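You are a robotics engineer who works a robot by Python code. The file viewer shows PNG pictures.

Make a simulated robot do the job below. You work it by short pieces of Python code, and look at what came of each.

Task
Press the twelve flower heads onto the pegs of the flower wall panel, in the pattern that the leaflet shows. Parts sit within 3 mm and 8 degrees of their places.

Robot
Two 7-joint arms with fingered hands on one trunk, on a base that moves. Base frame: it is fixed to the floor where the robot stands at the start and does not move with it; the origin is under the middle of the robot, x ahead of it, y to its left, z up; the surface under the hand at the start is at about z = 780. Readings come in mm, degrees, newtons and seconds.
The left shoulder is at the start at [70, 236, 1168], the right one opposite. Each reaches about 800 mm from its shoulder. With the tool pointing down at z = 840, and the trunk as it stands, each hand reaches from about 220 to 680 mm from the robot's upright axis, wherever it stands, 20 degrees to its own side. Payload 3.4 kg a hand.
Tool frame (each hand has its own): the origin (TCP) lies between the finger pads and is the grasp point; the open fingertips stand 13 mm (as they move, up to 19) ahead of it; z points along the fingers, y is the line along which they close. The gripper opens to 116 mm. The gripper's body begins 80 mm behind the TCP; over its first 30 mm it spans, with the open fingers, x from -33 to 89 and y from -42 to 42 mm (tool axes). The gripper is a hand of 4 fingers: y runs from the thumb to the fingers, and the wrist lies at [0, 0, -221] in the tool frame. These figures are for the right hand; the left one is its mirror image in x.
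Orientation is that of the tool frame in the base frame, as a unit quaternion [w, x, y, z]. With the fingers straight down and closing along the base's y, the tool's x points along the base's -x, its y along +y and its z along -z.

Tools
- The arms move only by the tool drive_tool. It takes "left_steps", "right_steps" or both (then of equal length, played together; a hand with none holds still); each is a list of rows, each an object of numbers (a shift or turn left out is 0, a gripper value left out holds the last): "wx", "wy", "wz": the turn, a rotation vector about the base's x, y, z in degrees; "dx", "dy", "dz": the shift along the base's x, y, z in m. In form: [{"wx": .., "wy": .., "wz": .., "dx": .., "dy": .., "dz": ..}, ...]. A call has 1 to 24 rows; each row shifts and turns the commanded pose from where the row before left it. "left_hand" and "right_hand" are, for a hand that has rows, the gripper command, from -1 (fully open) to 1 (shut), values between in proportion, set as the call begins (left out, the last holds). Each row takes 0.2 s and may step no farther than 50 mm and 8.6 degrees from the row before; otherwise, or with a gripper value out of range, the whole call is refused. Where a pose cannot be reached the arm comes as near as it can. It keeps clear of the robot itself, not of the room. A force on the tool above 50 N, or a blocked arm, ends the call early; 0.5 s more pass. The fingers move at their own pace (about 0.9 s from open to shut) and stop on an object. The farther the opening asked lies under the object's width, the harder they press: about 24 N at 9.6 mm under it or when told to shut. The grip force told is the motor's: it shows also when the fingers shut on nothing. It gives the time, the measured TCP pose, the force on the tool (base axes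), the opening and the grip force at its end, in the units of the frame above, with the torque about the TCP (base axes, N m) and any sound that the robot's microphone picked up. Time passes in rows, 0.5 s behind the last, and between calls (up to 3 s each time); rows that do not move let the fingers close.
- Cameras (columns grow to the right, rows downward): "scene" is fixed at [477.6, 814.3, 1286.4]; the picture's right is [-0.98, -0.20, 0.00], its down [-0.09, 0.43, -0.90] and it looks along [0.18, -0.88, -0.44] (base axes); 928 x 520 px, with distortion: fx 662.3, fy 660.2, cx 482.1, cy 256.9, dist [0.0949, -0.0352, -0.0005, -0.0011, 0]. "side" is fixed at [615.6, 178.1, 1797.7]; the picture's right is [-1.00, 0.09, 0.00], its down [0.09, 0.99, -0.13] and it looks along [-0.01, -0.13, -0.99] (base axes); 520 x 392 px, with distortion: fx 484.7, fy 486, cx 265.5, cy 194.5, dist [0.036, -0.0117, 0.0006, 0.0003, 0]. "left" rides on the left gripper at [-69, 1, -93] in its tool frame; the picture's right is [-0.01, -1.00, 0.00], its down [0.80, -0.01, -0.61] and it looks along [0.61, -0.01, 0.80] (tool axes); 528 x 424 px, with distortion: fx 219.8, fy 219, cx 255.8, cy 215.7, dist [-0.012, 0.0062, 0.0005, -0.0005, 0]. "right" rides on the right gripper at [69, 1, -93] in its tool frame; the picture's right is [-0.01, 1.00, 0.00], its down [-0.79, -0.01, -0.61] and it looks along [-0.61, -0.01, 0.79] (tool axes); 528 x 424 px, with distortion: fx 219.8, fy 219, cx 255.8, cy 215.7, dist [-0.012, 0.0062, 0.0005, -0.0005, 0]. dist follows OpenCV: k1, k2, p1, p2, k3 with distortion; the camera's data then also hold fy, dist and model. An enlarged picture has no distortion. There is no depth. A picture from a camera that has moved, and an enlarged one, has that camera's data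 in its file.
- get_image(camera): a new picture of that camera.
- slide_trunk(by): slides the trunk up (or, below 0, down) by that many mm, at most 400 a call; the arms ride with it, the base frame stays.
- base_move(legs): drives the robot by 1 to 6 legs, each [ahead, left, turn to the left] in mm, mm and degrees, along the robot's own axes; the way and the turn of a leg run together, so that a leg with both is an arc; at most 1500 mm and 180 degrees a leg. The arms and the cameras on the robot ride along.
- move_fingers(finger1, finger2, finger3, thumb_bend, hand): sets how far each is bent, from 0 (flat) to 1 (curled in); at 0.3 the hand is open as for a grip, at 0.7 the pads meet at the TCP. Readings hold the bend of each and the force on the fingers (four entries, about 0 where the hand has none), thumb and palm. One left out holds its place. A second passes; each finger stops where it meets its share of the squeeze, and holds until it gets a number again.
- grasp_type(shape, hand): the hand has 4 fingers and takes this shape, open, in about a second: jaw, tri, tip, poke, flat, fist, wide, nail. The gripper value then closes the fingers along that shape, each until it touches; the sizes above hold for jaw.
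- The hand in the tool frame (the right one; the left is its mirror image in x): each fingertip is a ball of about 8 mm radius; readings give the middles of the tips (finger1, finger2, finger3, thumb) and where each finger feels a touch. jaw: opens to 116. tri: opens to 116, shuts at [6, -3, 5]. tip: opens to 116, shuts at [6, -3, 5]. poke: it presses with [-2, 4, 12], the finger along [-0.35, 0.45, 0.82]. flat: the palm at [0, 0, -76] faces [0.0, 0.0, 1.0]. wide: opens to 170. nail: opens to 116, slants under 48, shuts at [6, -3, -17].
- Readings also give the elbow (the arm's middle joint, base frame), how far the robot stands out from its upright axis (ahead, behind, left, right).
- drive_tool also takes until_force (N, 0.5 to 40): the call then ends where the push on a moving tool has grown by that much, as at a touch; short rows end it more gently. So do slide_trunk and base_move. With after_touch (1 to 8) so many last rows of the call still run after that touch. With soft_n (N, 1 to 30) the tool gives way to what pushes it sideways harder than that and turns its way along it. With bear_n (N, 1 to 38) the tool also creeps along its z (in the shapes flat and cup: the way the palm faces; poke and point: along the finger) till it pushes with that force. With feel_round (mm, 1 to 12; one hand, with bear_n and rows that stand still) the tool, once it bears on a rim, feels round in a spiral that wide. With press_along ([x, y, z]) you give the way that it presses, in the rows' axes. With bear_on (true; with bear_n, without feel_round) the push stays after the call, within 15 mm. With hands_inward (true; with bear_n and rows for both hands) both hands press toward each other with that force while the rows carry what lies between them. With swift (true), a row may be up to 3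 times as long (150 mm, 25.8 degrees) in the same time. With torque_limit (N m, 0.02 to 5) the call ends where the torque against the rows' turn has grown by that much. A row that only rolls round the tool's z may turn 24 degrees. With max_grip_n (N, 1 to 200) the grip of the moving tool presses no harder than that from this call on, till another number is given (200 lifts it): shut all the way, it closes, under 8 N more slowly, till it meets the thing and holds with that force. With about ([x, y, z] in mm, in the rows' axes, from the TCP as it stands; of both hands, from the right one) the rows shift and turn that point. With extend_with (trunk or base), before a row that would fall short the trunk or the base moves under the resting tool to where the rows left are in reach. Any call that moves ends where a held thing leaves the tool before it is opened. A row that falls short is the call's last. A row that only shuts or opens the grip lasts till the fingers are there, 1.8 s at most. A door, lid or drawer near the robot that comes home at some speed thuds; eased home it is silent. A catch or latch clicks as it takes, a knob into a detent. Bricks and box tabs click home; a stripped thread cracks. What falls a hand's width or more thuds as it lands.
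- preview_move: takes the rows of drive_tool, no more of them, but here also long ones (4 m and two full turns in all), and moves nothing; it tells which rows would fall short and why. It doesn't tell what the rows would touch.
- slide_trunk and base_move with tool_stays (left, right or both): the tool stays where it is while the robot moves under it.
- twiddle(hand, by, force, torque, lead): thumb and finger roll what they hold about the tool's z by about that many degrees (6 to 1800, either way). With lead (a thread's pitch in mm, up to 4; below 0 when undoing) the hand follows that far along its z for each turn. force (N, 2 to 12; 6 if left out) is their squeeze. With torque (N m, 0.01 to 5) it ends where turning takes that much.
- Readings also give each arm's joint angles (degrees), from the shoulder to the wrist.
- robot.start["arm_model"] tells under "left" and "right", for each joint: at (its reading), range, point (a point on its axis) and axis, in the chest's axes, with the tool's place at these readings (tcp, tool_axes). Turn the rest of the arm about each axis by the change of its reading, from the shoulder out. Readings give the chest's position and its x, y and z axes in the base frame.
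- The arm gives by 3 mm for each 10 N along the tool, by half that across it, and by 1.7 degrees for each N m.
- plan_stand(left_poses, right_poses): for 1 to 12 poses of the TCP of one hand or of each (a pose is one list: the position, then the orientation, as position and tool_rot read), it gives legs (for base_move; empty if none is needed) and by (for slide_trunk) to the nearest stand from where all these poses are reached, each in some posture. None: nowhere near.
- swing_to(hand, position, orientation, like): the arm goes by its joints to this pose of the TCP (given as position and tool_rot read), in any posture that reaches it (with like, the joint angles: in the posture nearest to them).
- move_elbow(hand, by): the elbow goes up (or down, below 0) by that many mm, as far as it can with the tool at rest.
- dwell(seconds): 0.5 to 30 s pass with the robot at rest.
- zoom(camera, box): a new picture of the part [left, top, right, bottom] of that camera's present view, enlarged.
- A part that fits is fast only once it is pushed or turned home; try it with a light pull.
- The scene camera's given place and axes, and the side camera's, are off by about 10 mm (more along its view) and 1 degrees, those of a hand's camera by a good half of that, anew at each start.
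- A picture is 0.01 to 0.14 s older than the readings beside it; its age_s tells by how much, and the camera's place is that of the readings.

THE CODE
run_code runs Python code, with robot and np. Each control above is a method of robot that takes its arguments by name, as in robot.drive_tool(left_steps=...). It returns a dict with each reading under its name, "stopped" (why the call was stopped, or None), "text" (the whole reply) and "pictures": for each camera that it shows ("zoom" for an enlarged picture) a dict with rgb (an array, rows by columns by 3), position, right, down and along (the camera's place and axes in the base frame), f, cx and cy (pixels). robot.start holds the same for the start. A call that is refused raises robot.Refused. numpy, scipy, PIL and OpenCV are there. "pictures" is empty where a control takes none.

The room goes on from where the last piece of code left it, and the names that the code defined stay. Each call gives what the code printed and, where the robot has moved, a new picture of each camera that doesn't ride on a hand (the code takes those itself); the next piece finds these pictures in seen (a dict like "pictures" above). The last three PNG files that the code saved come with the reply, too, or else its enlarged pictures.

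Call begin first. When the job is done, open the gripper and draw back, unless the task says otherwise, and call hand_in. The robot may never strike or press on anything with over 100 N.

Request:
begin()

```text
The code runs in /workdir/runs/start0.
clock: 0.0
left_position: [486.2, 332.4, 1039.3]
left_tool_rot: [-0.001, -0.001, 1.0, 0.0]
left_force: [-0.2, 0.4, -0.1]
left_ft_torque: [0.02, 0.02, 0.0]
left_width: 115.8
left_grip_force: 0.2
left_shape: jaw
left_bend: [0.3, 0.3, 0.3, 0.3]
left_finger forces: [0.0, 0.1, 0.0, 0.0, 0.1, 0.1]
left_fingertips: [[-18.7, 66.2, 5.1], [19.7, 65.6, 4.2], [18.3, -65.4, 5.2], [-18.4, -66.1, 4.7]]
left_joint angles: [74.8, 58.2, -53.2, 94.7, -96.7, 114.1, -57.6]
left_elbow: [232.5, 452.4, 1143.2]
right_position: [556.9, -117.8, 1105.5]
right_tool_rot: [-0.001, -0.001, 1.0, 0.0]
right_force: [0.0, 0.5, 0.0]
right_ft_torque: [-0.02, -0.01, 0.02]
right_width: 115.9
right_grip_force: 0.2
right_shape: jaw
right_bend: [0.3, 0.3, 0.3, 0.3]
right_finger forces: [0.0, 0.0, 0.0, 0.0, 0.0, 0.0]
right_fingertips: [[19.1, 66.5, 5.2], [-19.4, 65.6, 5.7], [-18.8, -65.7, 5.9], [18.9, -65.8, 4.6]]
right_joint angles: [96.7, 18.2, -69.2, 63.0, -94.9, 113.2, 135.0]
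right_elbow: [337.3, -295.6, 1210.2]
trunk travel left (down, up): [-675.0, 265.0]
robot x, y, heading: [-3.9, -1.6, 0.2]
stands out: [607.0, 263.0, 531.0, 371.0]
chest position: [3.1, 1.4, 1167.8]
chest axes: [[1.0, 0.0, -0.0032], [0.0, 1.0, -0.0009], [0.0032, 0.0009, 1.0]]
at 0 s; pictures: scene, side
```

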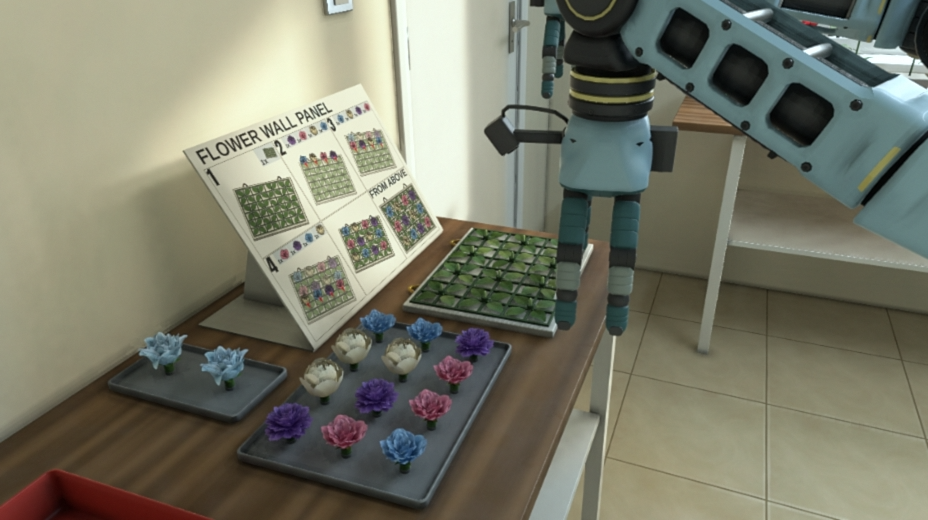

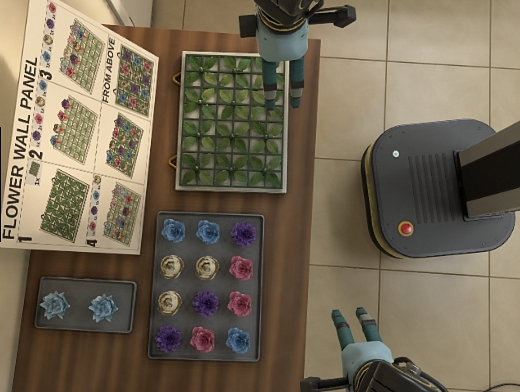

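```python
import os, json
from PIL import Image
print(robot.start.keys())
print(robot.start['arm_model'])
def save(p,name):
    Image.fromarray(np.asarray(p['rgb']).astype(np.uint8)).save(name)
r=robot.zoom(camera='scene',box=[170,70,460,360]); save(r['pictures']['zoom'],'z1.png')
print({k:v for k,v in r['pictures']['zoom'].items() if k!='rgb'}, r['pictures']['zoom']['rgb'].shape)
r=robot.zoom(camera='side',box=[0,0,170,260]); 
Image.fromarray(np.rot90(r['pictures']['zoom']['rgb'],-1)).save('z2.png')
r=robot.zoom(camera='side',box=[160,30,310,210]); save(r['pictures']['zoom'],'z3.png')
```

```text
dict_keys(['stopped', 'text', 'clock', 'left_position', 'left_tool_rot', 'left_force', 'left_ft_torque', 'left_width', 'left_grip_force', 'left_shape', 'left_bend', 'left_finger forces', 'left_fingertips', 'left_joint angles', 'left_elbow', 'right_position', 'right_tool_rot', 'right_force', 'right_ft_torque', 'right_width', 'right_grip_force', 'right_shape', 'right_bend', 'right_finger forces', 'right_fingertips', 'right_joint angles', 'right_elbow', 'trunk travel left (down, up)', 'robot x, y, heading', 'stands out', 'chest position', 'chest axes', 'pictures', 'arm_model'])
{'left': {'at': [74.77, 58.21, -53.19, 94.67, -96.71, 114.06, -57.57], 'range': [[-66.0, 170.0], [-23.0, 147.0], [-147.0, 147.0], [2.0, 144.0], [-164.0, 164.0], [-115.0, 115.0], [-172.0, 172.0]], 'point': [[66.2, 168.2, 0.5], [66.2, 235.1, 0.5], [108.0, 304.8, -10.7], [228.7, 455.5, -25.2], [319.8, 431.2, 11.8], [478.4, 330.1, 96.7], [478.7, 330.1, 41.7]], 'axis': [[0.0, -1.0, -0.0009], [0.2596, -0.0008, 0.9657], [-0.5088, -0.8501, 0.136], [0.2839, -0.3149, -0.9057], [-0.7686, 0.49, -0.4113], [0.5362, 0.8441, 0.0037], [-0.0053, -0.001, 1.0]], 'slides': [False, False, False, False, False, False, False], 'tcp':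 [479.5, 330.3, -124.7], 'tool_axes': [[-1.0, -0.0001, -0.0053], [-0.0001, 1.0, 0.001], [0.0053, 0.001, -1.0]]}, 'right': {'at': [96.69, 18.18, -69.15, 63.03, -94.91, 113.21, 135.03], 'range': [[-66.0, 170.0], [-23.0, 147.0], [-147.0, 147.0], [2.0, 144.0], [-164.0, 164.0], [-115.0, 115.0], [-172.0, 172.0]], 'point': [[66.2, -170.2, 0.2], [66.2, -237.1, 0.1], [143.6, -262.7, 9.4], [331.3, -297.0, 42.3], [415.1, -253.5, 78.8], [548.8, -119.4, 161.0], [549.1, -119.4, 106.0]], 'axis': [[0.0, -1.0, -0.0009], [0.1197, 0.0009, -0.9928], [0.9432, -0.3122, 0.1134], [-0.2221, -0.3389, 0.9142], [0.6479, 0.6494, 0.3982], [-0.707, 0.7072, -0.0031], [0.0053, 0.0009, -1.0]], 'slides': [False, False, False, False, False, False, False], 'tcp': [550.0, -119.3, -60.5], 'tool_axes': [[-1.0, 0.0007, -0.0053], [0.0007, 1.0, 0.0009], [0.0053, 0.0009, -1.0]]}}
{'position': array([ 477.6,  814.3, 1286.4]), 'right': array([-0.9802, -0.198 ,  0.    ]), 'down': array([-0.0867,  0.4293, -0.899 ]), 'along': array([ 0.178 , -0.8812, -0.4379]), 'f': 1187.0, 'cx': 757.6, 'cy': 333.3, 'age_s': 0.095} (518, 928, 3)
at 0 s; pictures: z1.png, z2.png, z3.png
```

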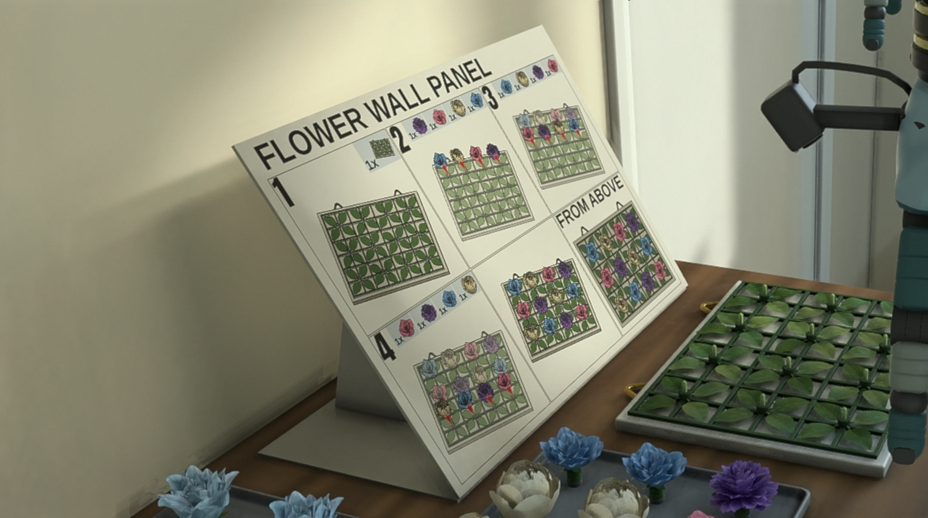

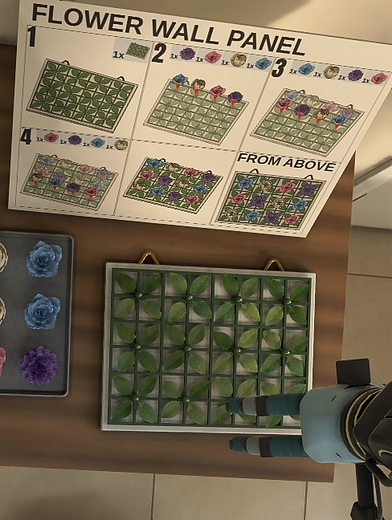

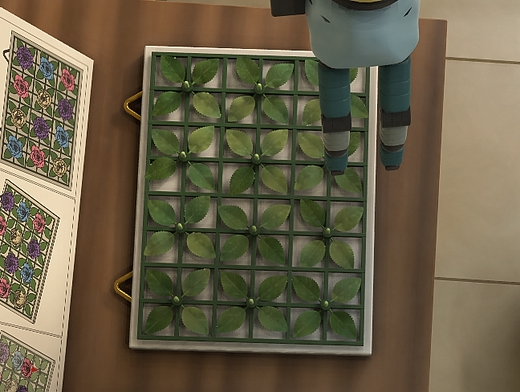

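```python
def zs(cam,box,name,rot=0,scale=2):
    r=robot.zoom(camera=cam,box=box); p=r['pictures']['zoom']
    im=Image.fromarray(np.rot90(p['rgb'],rot).copy())
    im=im.resize((im.width*scale,im.height*scale),Image.LANCZOS); im.save(name); return p
zs('side',[90,35,177,190],'z1.png',-1)
zs('scene',[325,170,450,280],'z2.png',0,1)
zs('side',[150,205,280,365],'z3.png',-1)
```

```text
at 0 s; pictures: z1.png, z2.png, z3.png
```

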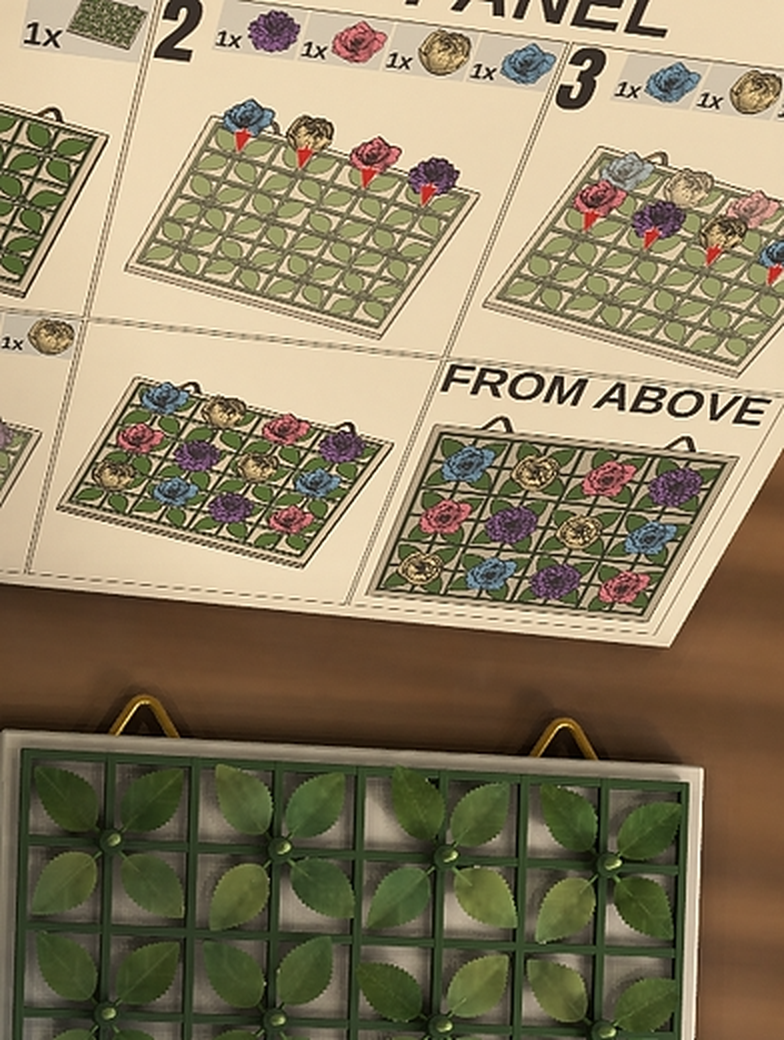

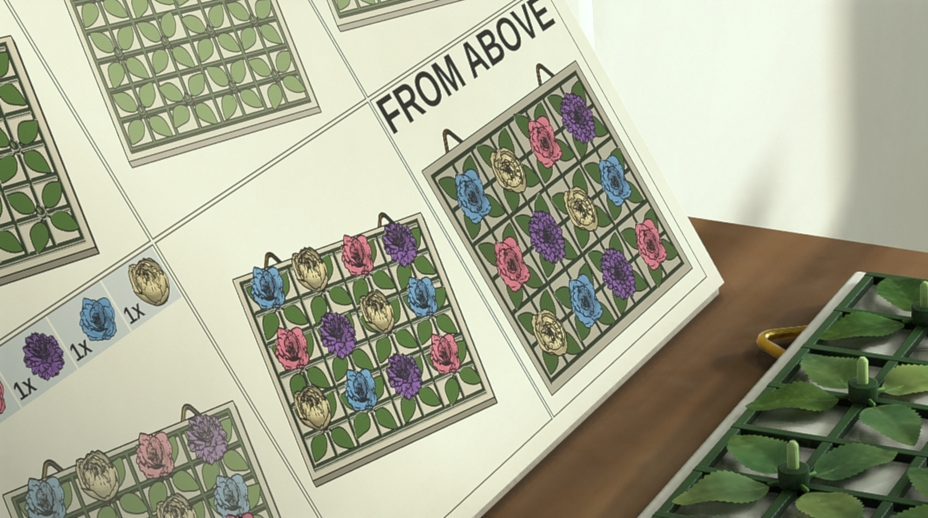

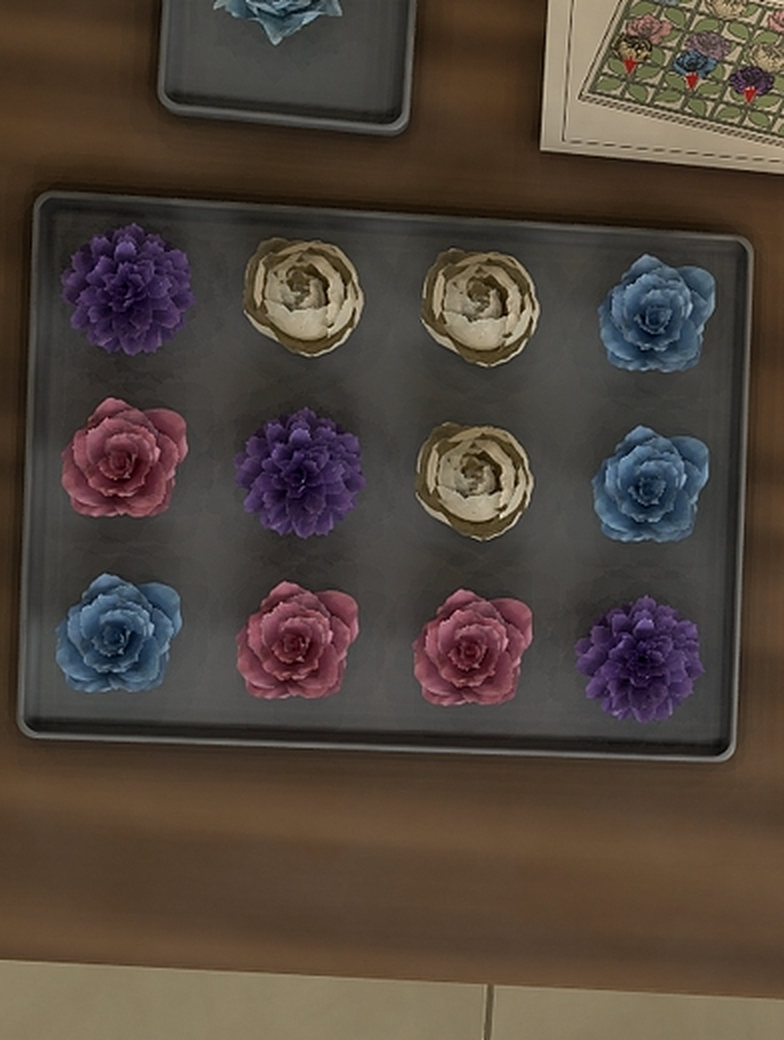

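```python
zs('scene',[250,370,450,490],'z1.png',0,1)
zs('scene',[400,225,590,340],'z2.png',0,1)
zs('side',[95,45,165,125],'z3.png',-1)
```

```text
at 0 s; pictures: z1.png, z2.png, z3.png
```

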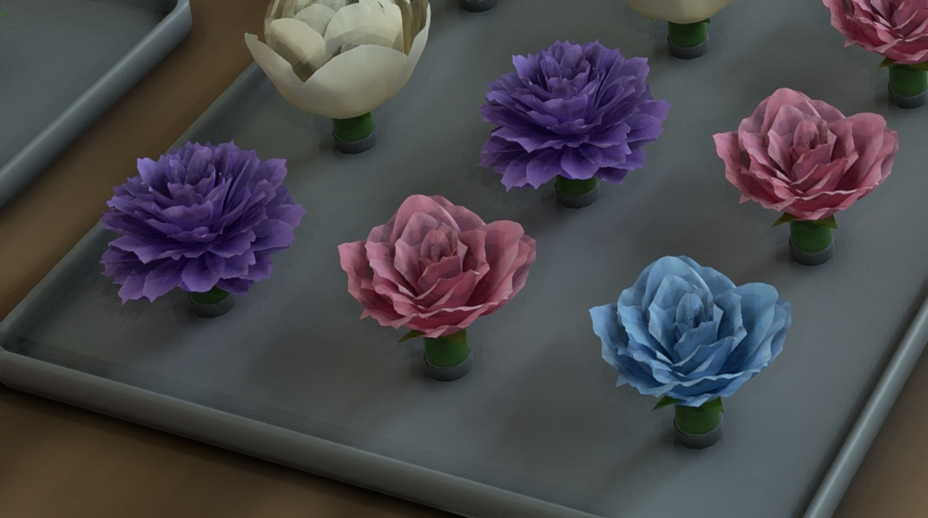

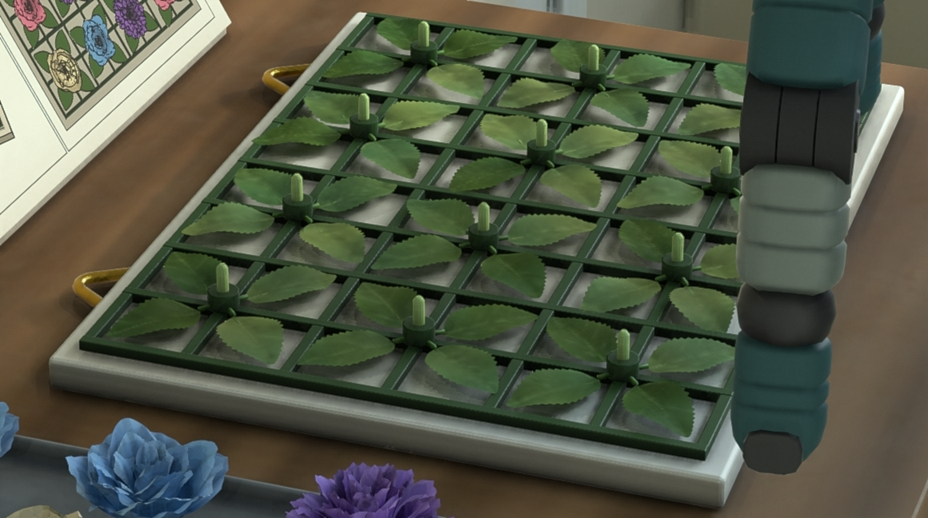

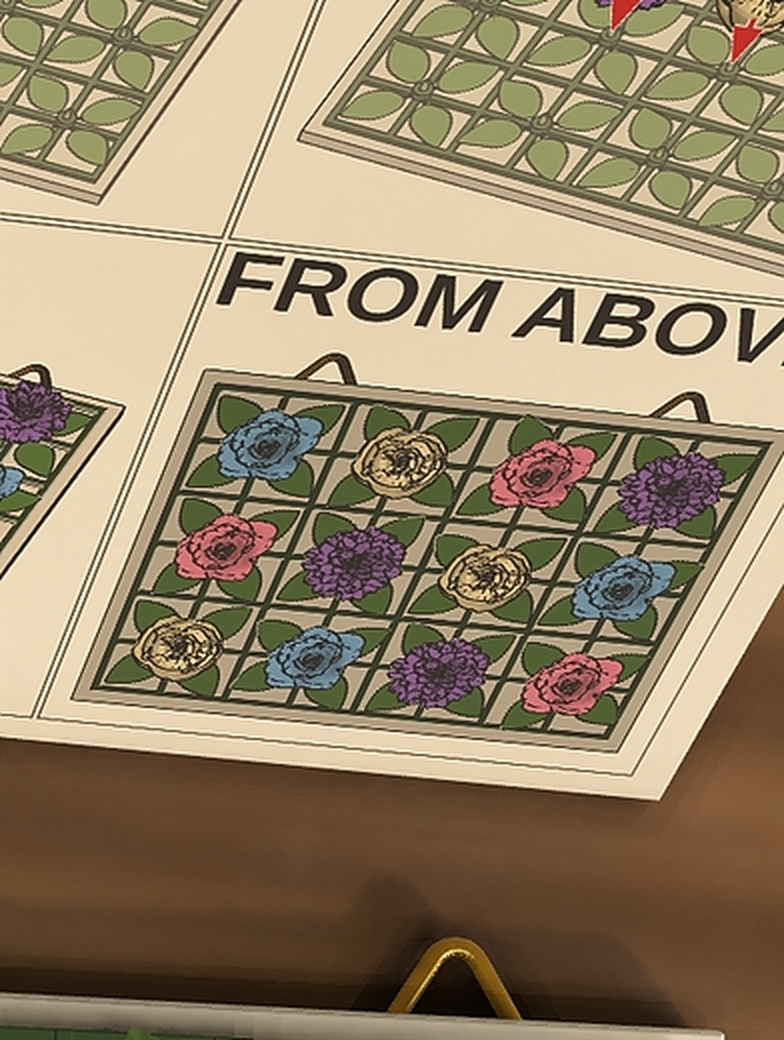

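```python
import cv2
from scipy.spatial.transform import Rotation as Rot
np.set_printoptions(precision=2,suppress=True,linewidth=160)
def camK(p):
    K=np.array([[p['f'],0,p['cx']],[0,p.get('fy',p['f']),p['cy']],[0,0,1.]])
    d=np.array(p.get('dist',[0,0,0,0,0]),float)
    R=np.array([p['right'],p['down'],p['along']],float)
    return K,d,R,np.array(p['position'],float)
def ray(p,uv):
    K,d,R,c=camK(p)
    n=cv2.undistortPoints(np.array(uv,float).reshape(1,1,2),K,d).ravel()
    v=R.T@np.array([n[0],n[1],1.]); return c,v/np.linalg.norm(v)
def onz(p,uv,z):
    c,v=ray(p,uv); return c+v*(z-c[2])/v[2]
def proj(p,X):
    K,d,R,c=camK(p)
    X=np.atleast_2d(np.array(X,float))
    Y=(X-c)@R.T
    uv,_=cv2.projectPoints(Y,np.zeros(3),np.zeros(3),K,d); return uv.reshape(-1,2)
def tri(obs):
    A=np.zeros((3,3));b=np.zeros(3);rs=[]
    for p,uv in obs:
        c,v=ray(p,uv);M=np.eye(3)-np.outer(v,v);A+=M;b+=M@c;rs.append((c,M))
    X=np.linalg.solve(A,b); return X,[np.linalg.norm(M@(X-c)) for c,M in rs]
S0=robot.start['pictures']
for k in S0: print(k,{a:b for a,b in S0[k].items() if a!='rgb'})
pl=robot.get_image(camera='left')['pictures']['left']; pr=robot.get_image(camera='right')['pictures']['right']
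print({a:b for a,b in pl.items() if a!='rgb'});print({a:b for a,b in pr.items() if a!='rgb'})
def sv(p,name,s=2):
    im=Image.fromarray(np.asarray(p['rgb']).astype(np.uint8)); im.resize((int(im.width*s),int(im.height*s)),Image.LANCZOS).save(name)
sv(pl,'l.png');sv(pr,'r.png')
pz_sc=zs('scene',[400,225,590,340],'/tmp/a.png',0,1)
pz_sd=zs('side',[160,30,310,210],'/tmp/b.png',0,1)
sc_pegs=[(222,266),(418,298),(623,332),(296,176),(484,205),(677,235),(363,95),(541,122),(726,148),(423,24),(593,47)]
sd_pegs=[(176,300),(251,302),(325,304),(180,228),(254,230),(327,232),(184,157),(256,158),None,(187,86),(260,88)]
for a,b in zip(sc_pegs,sd_pegs):
    if b: print(tri([(pz_sc,a),(pz_sd,b)]))
```

```text
scene {'position': array([ 477.6,  814.3, 1286.4]), 'right': array([-0.98, -0.2 ,  0.  ]), 'down': array([-0.09,  0.43, -0.9 ]), 'along': array([ 0.18, -0.88, -0.44]), 'f': 662.3, 'cx': 482.1, 'cy': 256.9, 'fy': 660.2, 'dist': array([ 0.09, -0.04, -0.  , -0.  ,  0.  ]), 'model': 'radial', 'age_s': 0.095}
right {'position': array([ 488.3, -115.9, 1197.3]), 'right': array([ 0.01,  1.  , -0.  ]), 'down': array([ 0.8 , -0.01,  0.61]), 'along': array([ 0.61, -0.01, -0.8 ]), 'f': 219.8, 'cx': 255.8, 'cy': 215.7, 'fy': 219.0, 'dist': array([-0.01,  0.01,  0.  , -0.  ,  0.  ]), 'model': 'radial', 'age_s': 0.037}
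left {'position': array([ 556.2,  333.3, 1131. ]), 'right': array([ 0.01, -1.  ,  0.  ]), 'down': array([-0.79, -0.01,  0.61]), 'along': array([-0.61, -0.01, -0.79]), 'f': 219.8, 'cx': 255.8, 'cy': 215.7, 'fy': 219.0, 'dist': array([-0.01,  0.01,  0.  , -0.  ,  0.  ]), 'model': 'radial', 'age_s': 0.049}
side {'position': array([ 615.6,  178.1, 1797.7]), 'right': array([-1.  ,  0.09,  0.  ]), 'down': array([ 0.09,  0.99, -0.13]), 'along': array([-0.01, -0.13, -0.99]), 'f': 484.7, 'cx': 265.5, 'cy': 194.5, 'fy': 486.0, 'dist': array([ 0.04, -0.01,  0.  ,  0.  ,  0.  ]), 'model': 'radial', 'age_s': 0.068}
{'position': array([ 556.2,  333.3, 1131. ]), 'right': array([ 0.01, -1.  ,  0.  ]), 'down': array([-0.79, -0.01,  0.61]), 'along': array([-0.61, -0.01, -0.79]), 'f': 219.8, 'cx': 255.8, 'cy': 215.7, 'fy': 219.0, 'dist': array([-0.01,  0.01,  0.  , -0.  ,  0.  ]), 'model': 'radial', 'age_s': 0.049}
{'position': array([ 488.3, -115.9, 1197.3]), 'right': array([ 0.01,  1.  , -0.  ]), 'down': array([ 0.8 , -0.01,  0.61]), 'along': array([ 0.61, -0.01, -0.8 ]), 'f': 219.8, 'cx': 255.8, 'cy': 215.7, 'fy': 219.0, 'dist': array([-0.01,  0.01,  0.  , -0.  ,  0.  ]), 'model': 'radial', 'age_s': 0.037}
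(array([723.99, -21.25, 819.68]), [np.float64(15.262239860799495), np.float64(15.262239860799417)])
(array([655.16, -12.27, 819.44]), [np.float64(14.270153107254732), np.float64(14.270153107254528)])
(array([586.7 ,  -3.51, 818.9 ]), [np.float64(13.79692261245143), np.float64(13.796922612451256)])
(array([715.02, -89.48, 820.19]), [np.float64(15.269644011957672), np.float64(15.269644011957904)])
(array([646.1 , -80.74, 819.63]), [np.float64(14.727079343869072), np.float64(14.727079343869098)])
(array([578.03, -72.09, 819.05]), [np.float64(14.182070423616105), np.float64(14.182070423616219)])
(array([ 705.87, -157.95,  820.82]), [np.float64(15.363148950297129), np.float64(15.363148950297177)])
(array([ 637.91, -150.85,  819.  ]), [np.float64(15.136043406906701), np.float64(15.13604340690645)])
(array([ 697.47, -228.46,  819.75]), [np.float64(15.693991777232304), np.float64(15.693991777232252)])
(array([ 628.49, -219.74,  819.31]), [np.float64(14.855804896150827), np.float64(14.855804896150689)])
at 0 s; pictures: r.png, a.png, b.png
```

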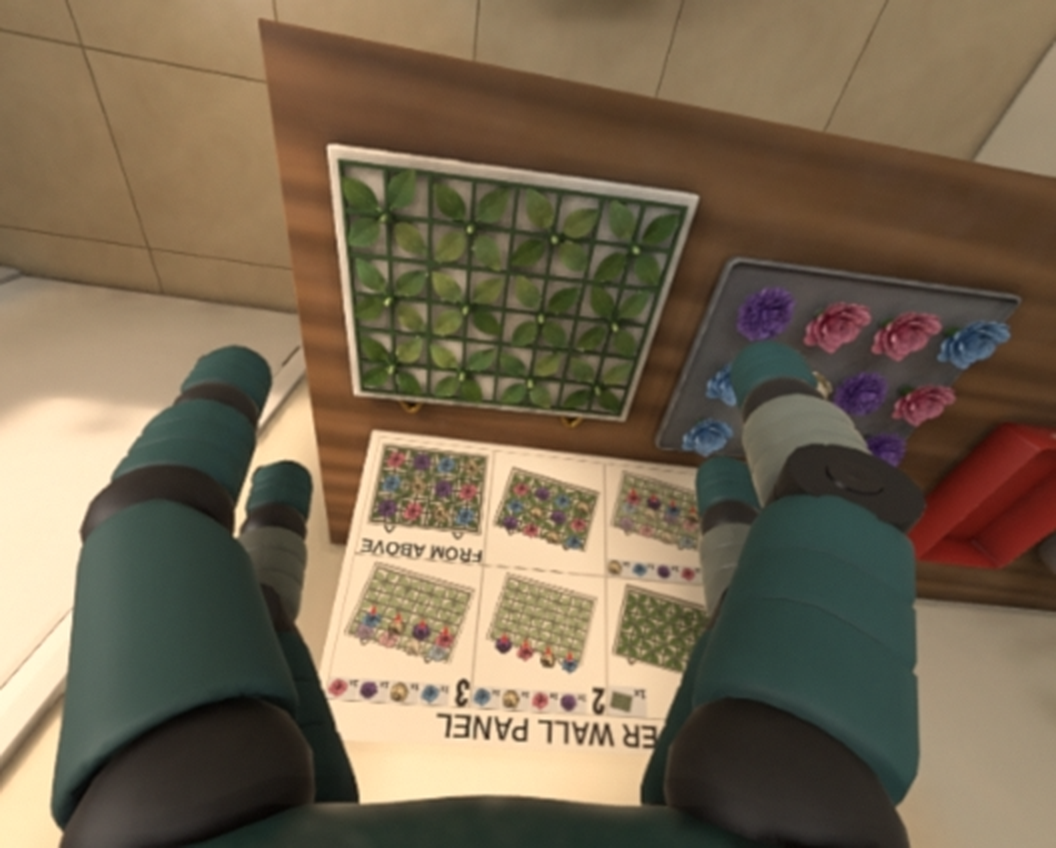

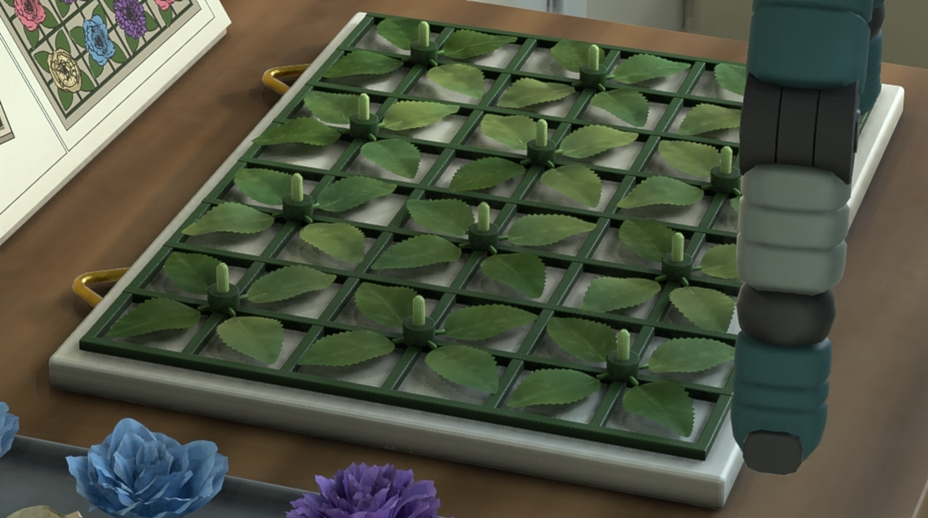

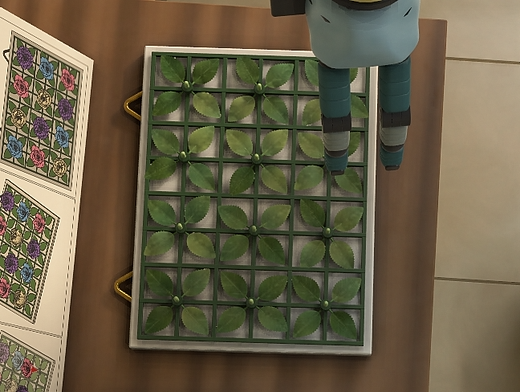

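```python
sd=S0['side']
for uv in [(174,231),(208,231),(243,234),(168,338),(202,339),(238,340)]:
    print(uv,onz(sd,uv,820))
print('edge',onz(sd,(320,40),780),onz(sd,(311,240),780),onz(sd,(304,380),780))
print('base front',onz(sd,(361,190),150),onz(sd,(374,190),300))
R0=Rot.from_quat([0,1,0,0])  # xyzw : 180 about y
def quat(R):
    q=R.as_quat(); return [float(q[3]),float(q[0]),float(q[1]),float(q[2])]
def rot(q): return Rot.from_quat([q[1],q[2],q[3],q[0]])
def Rdown(yaw): return Rot.from_euler('z',yaw,degrees=True)*R0
pts=[(745,320),(605,335),(720,100),(697,-228),(560,-210),(724,-21)]
for hand,yaw in [('left',-7),('left',173),('right',-7)]:
    poses=[[x,y,z]+quat(Rdown(yaw)) for x,y in pts for z in (820,900)]
    try:
        r=robot.plan_stand(**{hand+'_poses':poses}); print(hand,yaw,r['text'])
    except Exception as e: print(e)
```

```text
(174, 231) [793.79 105.81 820.  ]
(208, 231) [725.77 112.19 820.  ]
(243, 234) [656.15 124.73 820.  ]
(168, 338) [818.99 311.88 820.  ]
(202, 339) [753.23 320.08 820.  ]
(238, 340) [683.5  328.56 820.  ]
edge [ 452.02 -285.8   780.  ] [517.33 148.09 780.  ] [560.95 423.7  780.  ]
base front [268.1  -24.17 150.  ] [259.54  -2.02 300.  ]
left -7 legs: [[150.0, 0.0, 0.0], [0.0, 0.0, -60.0]]
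by: 0.0
left 173 legs: [[150.0, 0.0, 0.0], [0.0, 0.0, -60.0]]
by: 0.0
right -7 legs: [[225.0, 225.0, 0.0], [0.0, 0.0, 30.0]]
by: 0.0
at 0 s; pictures: scene, side
```

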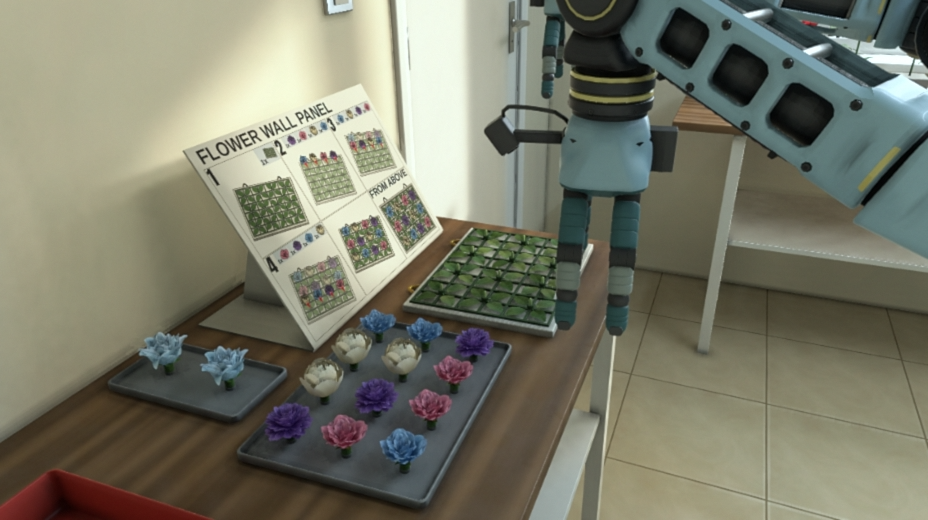

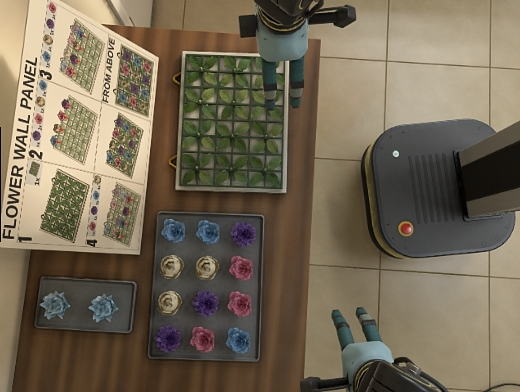

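```python
import time
r=robot.base_move(legs=[[0,0,-30]])
print(r['stopped'],r['robot x, y, heading'])
x,y,h=r['robot x, y, heading']
d=Rot.from_euler('z',-h,degrees=True).apply([130-x,-35-y,0])
r=robot.base_move(legs=[[float(d[0]),float(d[1]),0]])
print(r['text'])
last=r
```

```text
None [3.6, -0.3, -30.7]
clock: 3.9
left_position: [709.1, 6.5, 1040.0]
left_tool_rot: [-0.001, 0.263, 0.965, -0.001]
left_force: [0.0, 0.4, -0.2]
left_ft_torque: [0.01, 0.02, 0.0]
left_width: 115.8
left_grip_force: 0.0
left_shape: jaw
left_bend: [0.3, 0.3, 0.3, 0.3]
left_finger forces: [0.0, 0.1, 0.0, 0.0, 0.0, 0.1]
left_fingertips: [[-18.7, 66.2, 5.1], [19.7, 65.6, 4.2], [18.3, -65.4, 5.2], [-18.4, -66.1, 4.7]]
left_joint angles: [74.7, 58.2, -53.2, 94.7, -96.6, 114.1, -57.5]
left_elbow: [554.1, 244.7, 1142.8]
right_position: [543.2, -416.5, 1104.3]
right_tool_rot: [-0.001, 0.262, 0.965, -0.001]
right_force: [0.2, 0.0, -0.2]
right_ft_torque: [0.01, -0.04, 0.0]
right_width: 115.9
right_grip_force: 0.1
right_shape: jaw
right_bend: [0.3, 0.3, 0.3, 0.3]
right_finger forces: [0.0, 0.0, 0.0, 0.0, 0.0, 0.1]
right_fingertips: [[19.1, 66.5, 5.2], [-19.4, 65.6, 5.7], [-18.8, -65.7, 5.9], [18.9, -65.8, 4.6]]
right_joint angles: [96.7, 18.2, -69.1, 63.2, -94.9, 113.3, 135.1]
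right_elbow: [260.5, -457.3, 1211.3]
trunk travel left (down, up): [-675.0, 265.0]
robot x, y, heading: [125.7, -30.6, -30.6]
stands out: [606.0, 263.0, 531.0, 371.0]
chest position: [126.2, -34.6, 1168.6]
chest axes: [[0.8628, -0.5056, -0.0026], [0.5056, 0.8628, -0.0007], [0.0026, -0.0007, 1.0]]
at 4 s; pictures: scene, side
```

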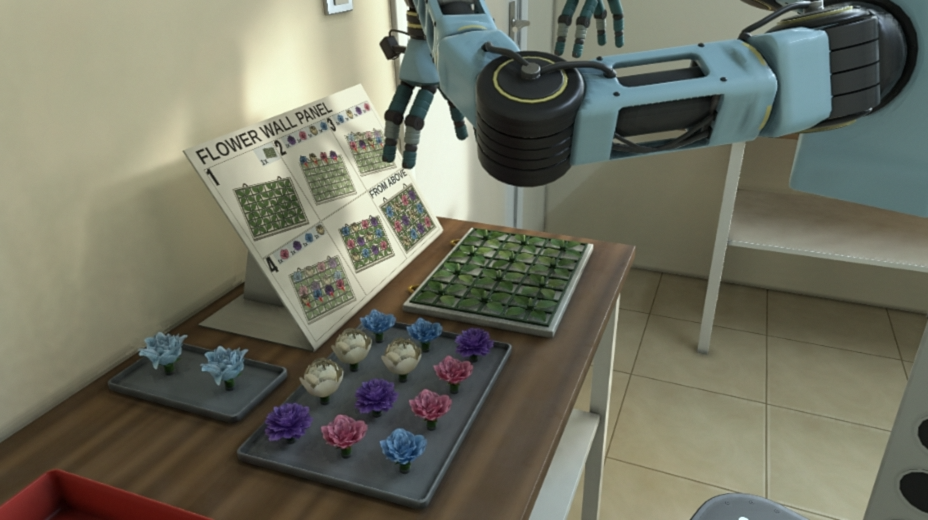

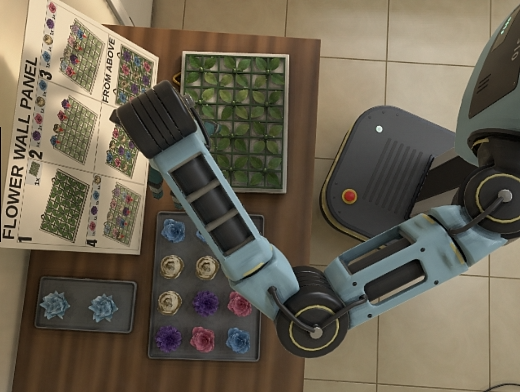

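```python
ST={'r':last}
def upd(r):
    if 'left_position' in r: ST['r']=r
    return r
def pose(h):
    r=ST['r']; return np.array(r[h+'_position'],float),rot(r[h+'_tool_rot'])
def mkrows(dp,rv,step=30,ang=6,n=None):
    dp=np.array(dp,float);rv=np.array(rv,float)
    if n is None: n=max(1,int(np.ceil(np.linalg.norm(dp)/step)),int(np.ceil(np.linalg.norm(rv)/ang)))
    return [dict(dx=float(dp[0]/n/1000),dy=float(dp[1]/n/1000),dz=float(dp[2]/n/1000),wx=float(rv[0]/n),wy=float(rv[1]/n),wz=float(rv[2]/n)) for _ in range(n)]
def delta(h,p,R):
    p0,Rc=pose(h)
    dp=np.zeros(3) if p is None else np.array(p,float)-p0
    rv=np.zeros(3) if R is None else (R*Rc.inv()).as_rotvec(degrees=True)
    return dp,rv
def drive(h,rows,grip=None,**kw):
    r=None
    for i in range(0,len(rows),24):
        a={h+'_steps':rows[i:i+24]}
        if grip is not None: a[h+'_hand']=float(grip)
        r=upd(robot.drive_tool(**a,**kw))
        if r['stopped']: print('STOPPED',r['stopped']); break
    return r
def goto(h,p,R=None,step=30,ang=6,grip=None,fine=0,**kw):
    dp,rv=delta(h,p,R)
    r=drive(h,mkrows(dp,rv,step,ang),grip,**kw)
    for i in range(fine):
        if r['stopped']: break
        dp,rv=delta(h,p,R)
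        if np.linalg.norm(dp)<0.3 and np.linalg.norm(rv)<0.25: break
        r=drive(h,mkrows(dp,rv,step,ang))
    return r
def show(h='left'):
    r=ST['r']; p,R=pose(h)
    print(h,'p',p,'rv',(R*R0.inv()).as_rotvec(degrees=True),'F',r[h+'_force'],'w',r[h+'_width'],'g',r[h+'_grip_force'],'j',r[h+'_joint angles'],'el',r[h+'_elbow'])
def preview(h,plist):
    p0,Rc=pose(h);rows=[]
    for p,R in plist:
        rows+=mkrows(np.array(p)-p0,(R*Rc.inv()).as_rotvec(degrees=True),n=1);p0,Rc=np.array(p,float),R
    return robot.preview_move(**{h+'_steps':rows})['text']
RY=Rdown(82.7)
print(preview('left',[((650,-60,960),RY),((697,-228,900),RY),((697,-228,825),RY),((560,-210,825),RY),((586,-3,825),RY),((640,125,900),RY),((670,330,900),RY),((810,312,900),RY),((810,312,810),RY),((785,105,810),RY)]))
```

```text
every row is in reach
left fingertips at the last pose, as now bent (base frame): [[722.0, 132.0, 806.0], [717.0, 94.0, 806.0], [848.0, 78.0, 805.0], [853.0, 116.0, 805.0]]
at 4 s; pictures: scene, side
```

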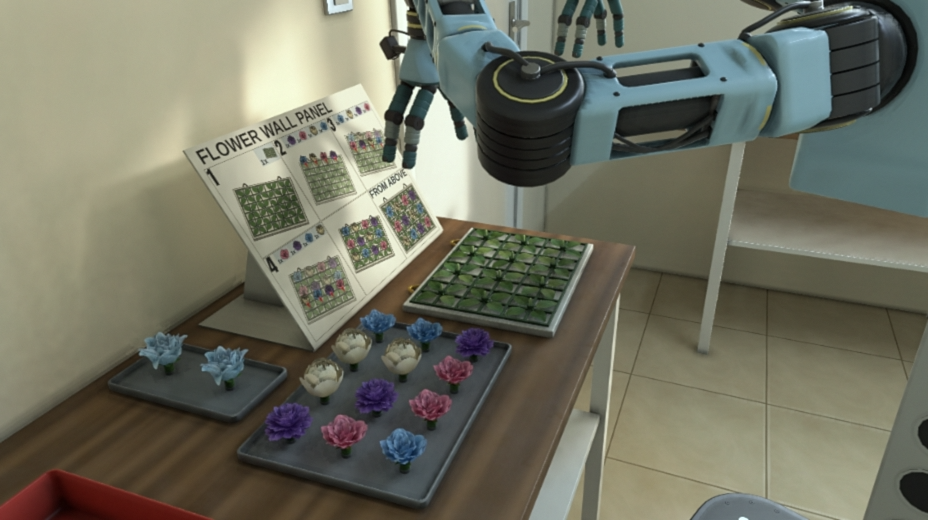

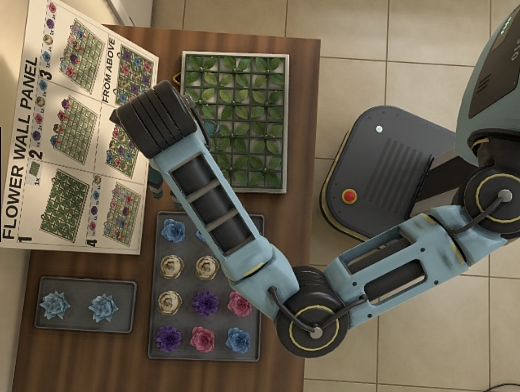

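```python
PIC={}
def grab(cam,name,box=None):
    r=robot.get_image(camera=cam) if box is None else robot.zoom(camera=cam,box=[int(round(b)) for b in box])
    p=dict(r['pictures'][cam if box is None else 'zoom']); p['cam']=cam
    if cam in('left','right'):
        p['tp'],p['tR']=pose(cam)
    PIC[name]=p; return p
grab('scene','sc_panel',[400,220,600,340])
grab('scene','sc_tray',[240,300,520,490])
r=goto('left',(640,-60,1000),None)
r=goto('left',(640,-60,930),RY,fine=1); show()
p=grab('left','L1'); sv(p,'l.png')
print({a:b for a,b in p.items() if a!='rgb'})
```

```text
left p [640.1 -61.  929.8] rv [ 0.5  -0.38 82.46] F [0.3, 0.3, -0.8] w 115.8 g 0.1 j [71.2, 55.9, -69.6, 108.2, -98.8, 97.9, 72.7] el [557.3, 230.3, 1119.4]
{'position': array([ 645.9,    7.2, 1022.7]), 'right': array([ 0.99, -0.12,  0.  ]), 'down': array([-0.1, -0.8,  0.6]), 'along': array([-0.07, -0.59, -0.8 ]), 'f': 219.8, 'cx': 255.8, 'cy': 215.7, 'fy': 219.0, 'dist': array([-0.01,  0.01,  0.  , -0.  ,  0.  ]), 'model': 'radial', 'age_s': 0.028, 'cam': 'left', 'tp': array([640.1, -61. , 929.8]), 'tR': Rotation.from_matrix(array([[-0.13, -0.99, -0.  ],
                            [-0.99,  0.13,  0.01],
                            [-0.01,  0.  , -1.  ]]))}
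at 11 s; pictures: scene, side, l.png
```

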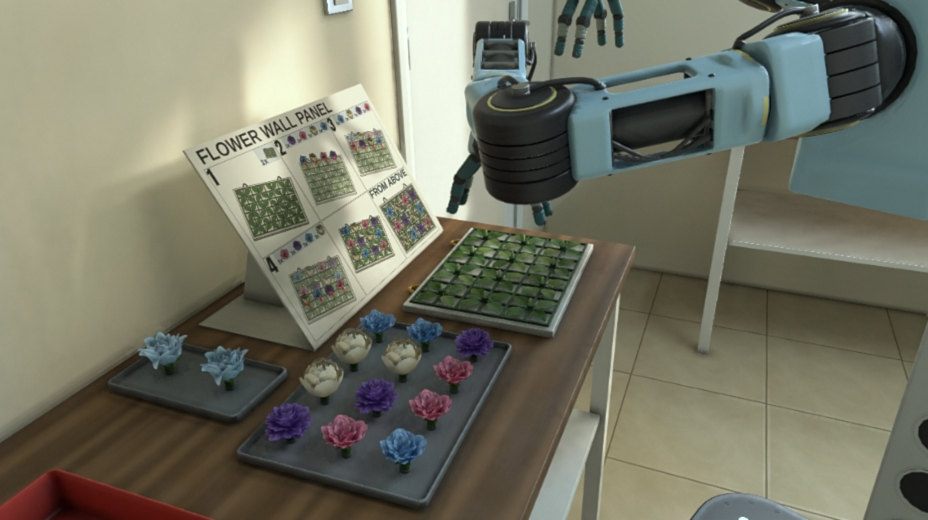

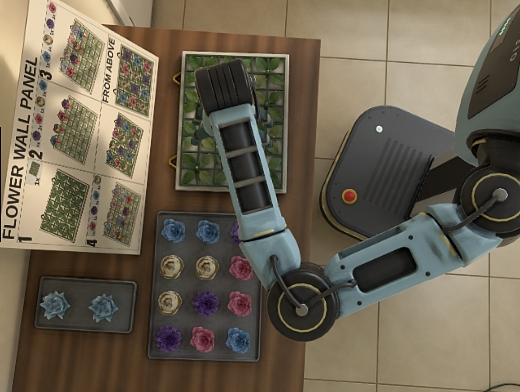

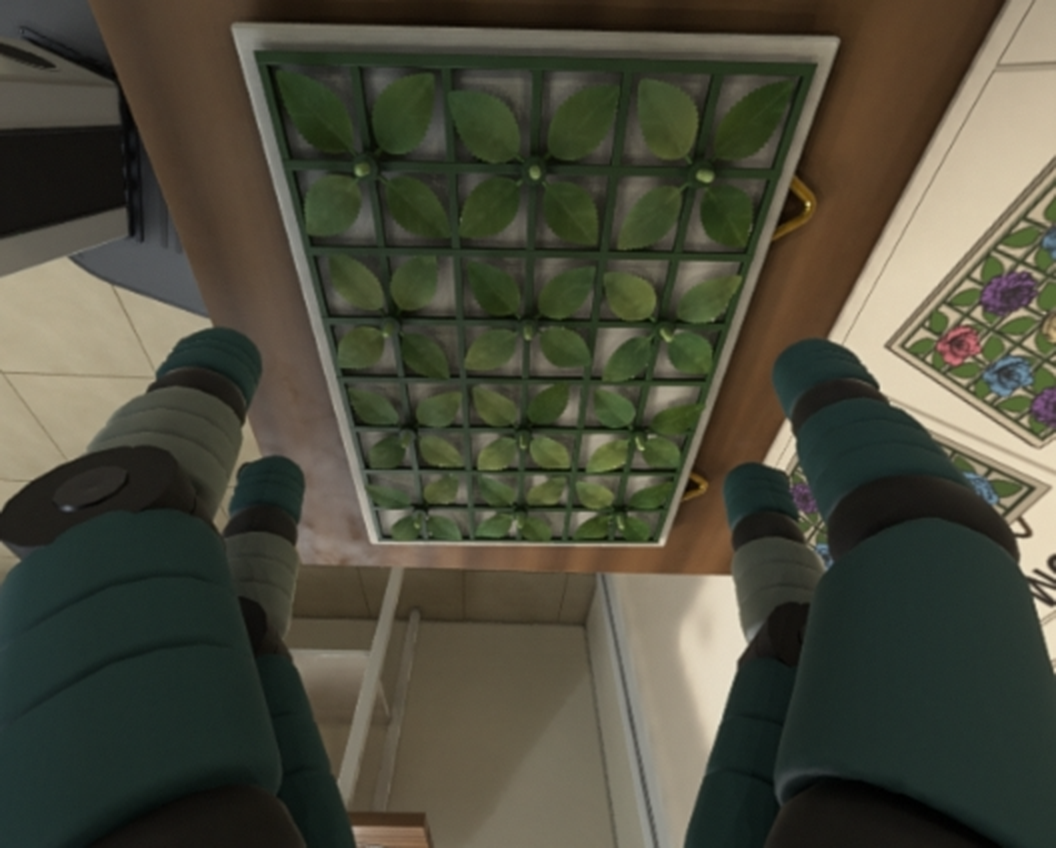

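```python
SZ={'left':(528,424),'right':(528,424),'scene':(928,520),'side':(520,392)}
def mosaic(cam,name,n=2,region=None):
    W,H=SZ[cam]
    x0,y0,x1,y1=region if region is not None else (0,0,W,H)
    tw,th=W/n,H/n
    nx=max(1,int(np.ceil((x1-x0)/tw*1.05-0.06)));ny=max(1,int(np.ceil((y1-y0)/th*1.05-0.06)))
    base=dict(robot.get_image(camera=cam)['pictures'][cam])
    f=base['f']*n; cx=(base['cx']-x0)*n; cy=(base['cy']-y0)*n
    out=np.zeros((int((y1-y0)*n),int((x1-x0)*n),3),np.uint8)
    for i in range(nx):
        for j in range(ny):
            l=x0+(0 if nx==1 else (x1-x0-tw)*i/(nx-1)); t=y0+(0 if ny==1 else (y1-y0-th)*j/(ny-1))
            l=min(max(l,0),W-tw);t=min(max(t,0),H-th)
            z=robot.zoom(camera=cam,box=[int(l),int(t),int(l+tw),int(t+th)])['pictures']['zoom']
            s=f/z['f']; M=np.array([[s,0,cx-s*z['cx']],[0,s,cy-s*z['cy']]])
            w=cv2.warpAffine(np.asarray(z['rgb']).astype(np.uint8),M,out.shape[1::-1],flags=cv2.INTER_CUBIC,borderMode=cv2.BORDER_REPLICATE)
            m=cv2.warpAffine(np.full(z['rgb'].shape[:2],255,np.uint8),M,out.shape[1::-1],flags=cv2.INTER_NEAREST)
            m=cv2.dilate(m,np.ones((5,5),np.uint8))>0 if (i==0 and j==0) else ((m>0)|((cv2.dilate(m,np.ones((5,5),np.uint8))>0)&(out.sum(2)==0)))
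            out[m]=w[m]
    p=dict(rgb=out,position=base['position'],right=base['right'],down=base['down'],along=base['along'],f=f,cx=cx,cy=cy,cam=cam)
    if cam in('left','right'): p['tp'],p['tR']=pose(cam)
    PIC[name]=p; return p
t=time.time()
p=mosaic('left','C0',2); print(time.time()-t)
print(ST['r']['left_tool_rot'],ST['r']['left_position'],repr(p['position']),list(p['right']))
views=[((640,-130,900),Rdown(82.7)),((690,-190,890),Rdown(82.7)),((600,-60,880),Rdown(82.7)),((620,-120,920),Rdown(20)),((620,-120,920),Rdown(-30)),((640,-100,920),Rdown(140)),((660,0,910),Rdown(82.7))]
for i,(pp,RR) in enumerate(views):
    r=goto('left',pp,RR); 
    if r['stopped']: break
    upd(robot.dwell(seconds=0.5)); show()
    p=mosaic('left','C%d'%(i+1),2)
sv(PIC['C1'],'l.png',1)
```

```text
10.657756567001343
[0.003, -0.659, 0.752, 0.004] [640.1, -61.0, 929.8] array([ 645.9,    7.2, 1022.7]) [np.float64(0.9927), np.float64(-0.1207), np.float64(0.0005)]
left p [ 639.3 -128.9  899.8] rv [ 0.    0.25 83.03] F [-0.7, -0.3, 0.4] w 115.8 g 0.0 j [70.6, 42.3, -72.6, 97.0, -103.7, 95.3, 75.2] el [568.6, 170.8, 1101.8]
left p [ 689.5 -193.4  890.5] rv [-0.38 -0.13 82.46] F [-0.7, 0.1, 0.4] w 115.8 g 0.1 j [74.5, 26.3, -74.4, 71.1, -106.4, 93.1, 65.2] el [566.9, 90.6, 1105.2]
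left p [601.7 -59.1 880.8] rv [ 0.    0.   82.54] F [0.4, 0.1, -0.3] w 115.8 g 0.0 j [64.8, 57.8, -73.1, 115.2, -104.0, 91.3, 78.1] el [548.3, 243.7, 1102.6]
left p [ 618.7 -119.   918.4] rv [ 0.12  0.23 20.28] F [-0.8, 1.0, 0.4] w 115.8 g 0.1 j [73.0, 45.3, -73.9, 103.6, -100.7, 96.4, 16.7] el [568.6, 181.6, 1114.8]
left p [ 620.  -121.3  920.5] rv [ -0.23  -0.12 -30.13] F [0.7, -1.0, 0.2] w 115.8 g 0.2 j [74.6, 45.6, -75.6, 103.5, -99.9, 95.2, -33.7] el [573.7, 184.0, 1121.2]
left p [642.2 -98.5 920.5] rv [ -0.15  -0.   140.01] F [-0.2, -0.6, 0.5] w 115.8 g 0.1 j [68.9, 47.9, -68.2, 102.3, -102.7, 98.4, 131.1] el [563.6, 199.4, 1106.9]
left p [659.4  -1.4 909.8] rv [ 0.    0.   82.78] F [-0.1, -0.3, 0.3] w 115.8 g 0.1 j [65.4, 66.8, -67.8, 110.0, -99.3, 92.5, 64.3] el [532.1, 277.4, 1123.0]
at 33 s; pictures: scene, side, l.png
```

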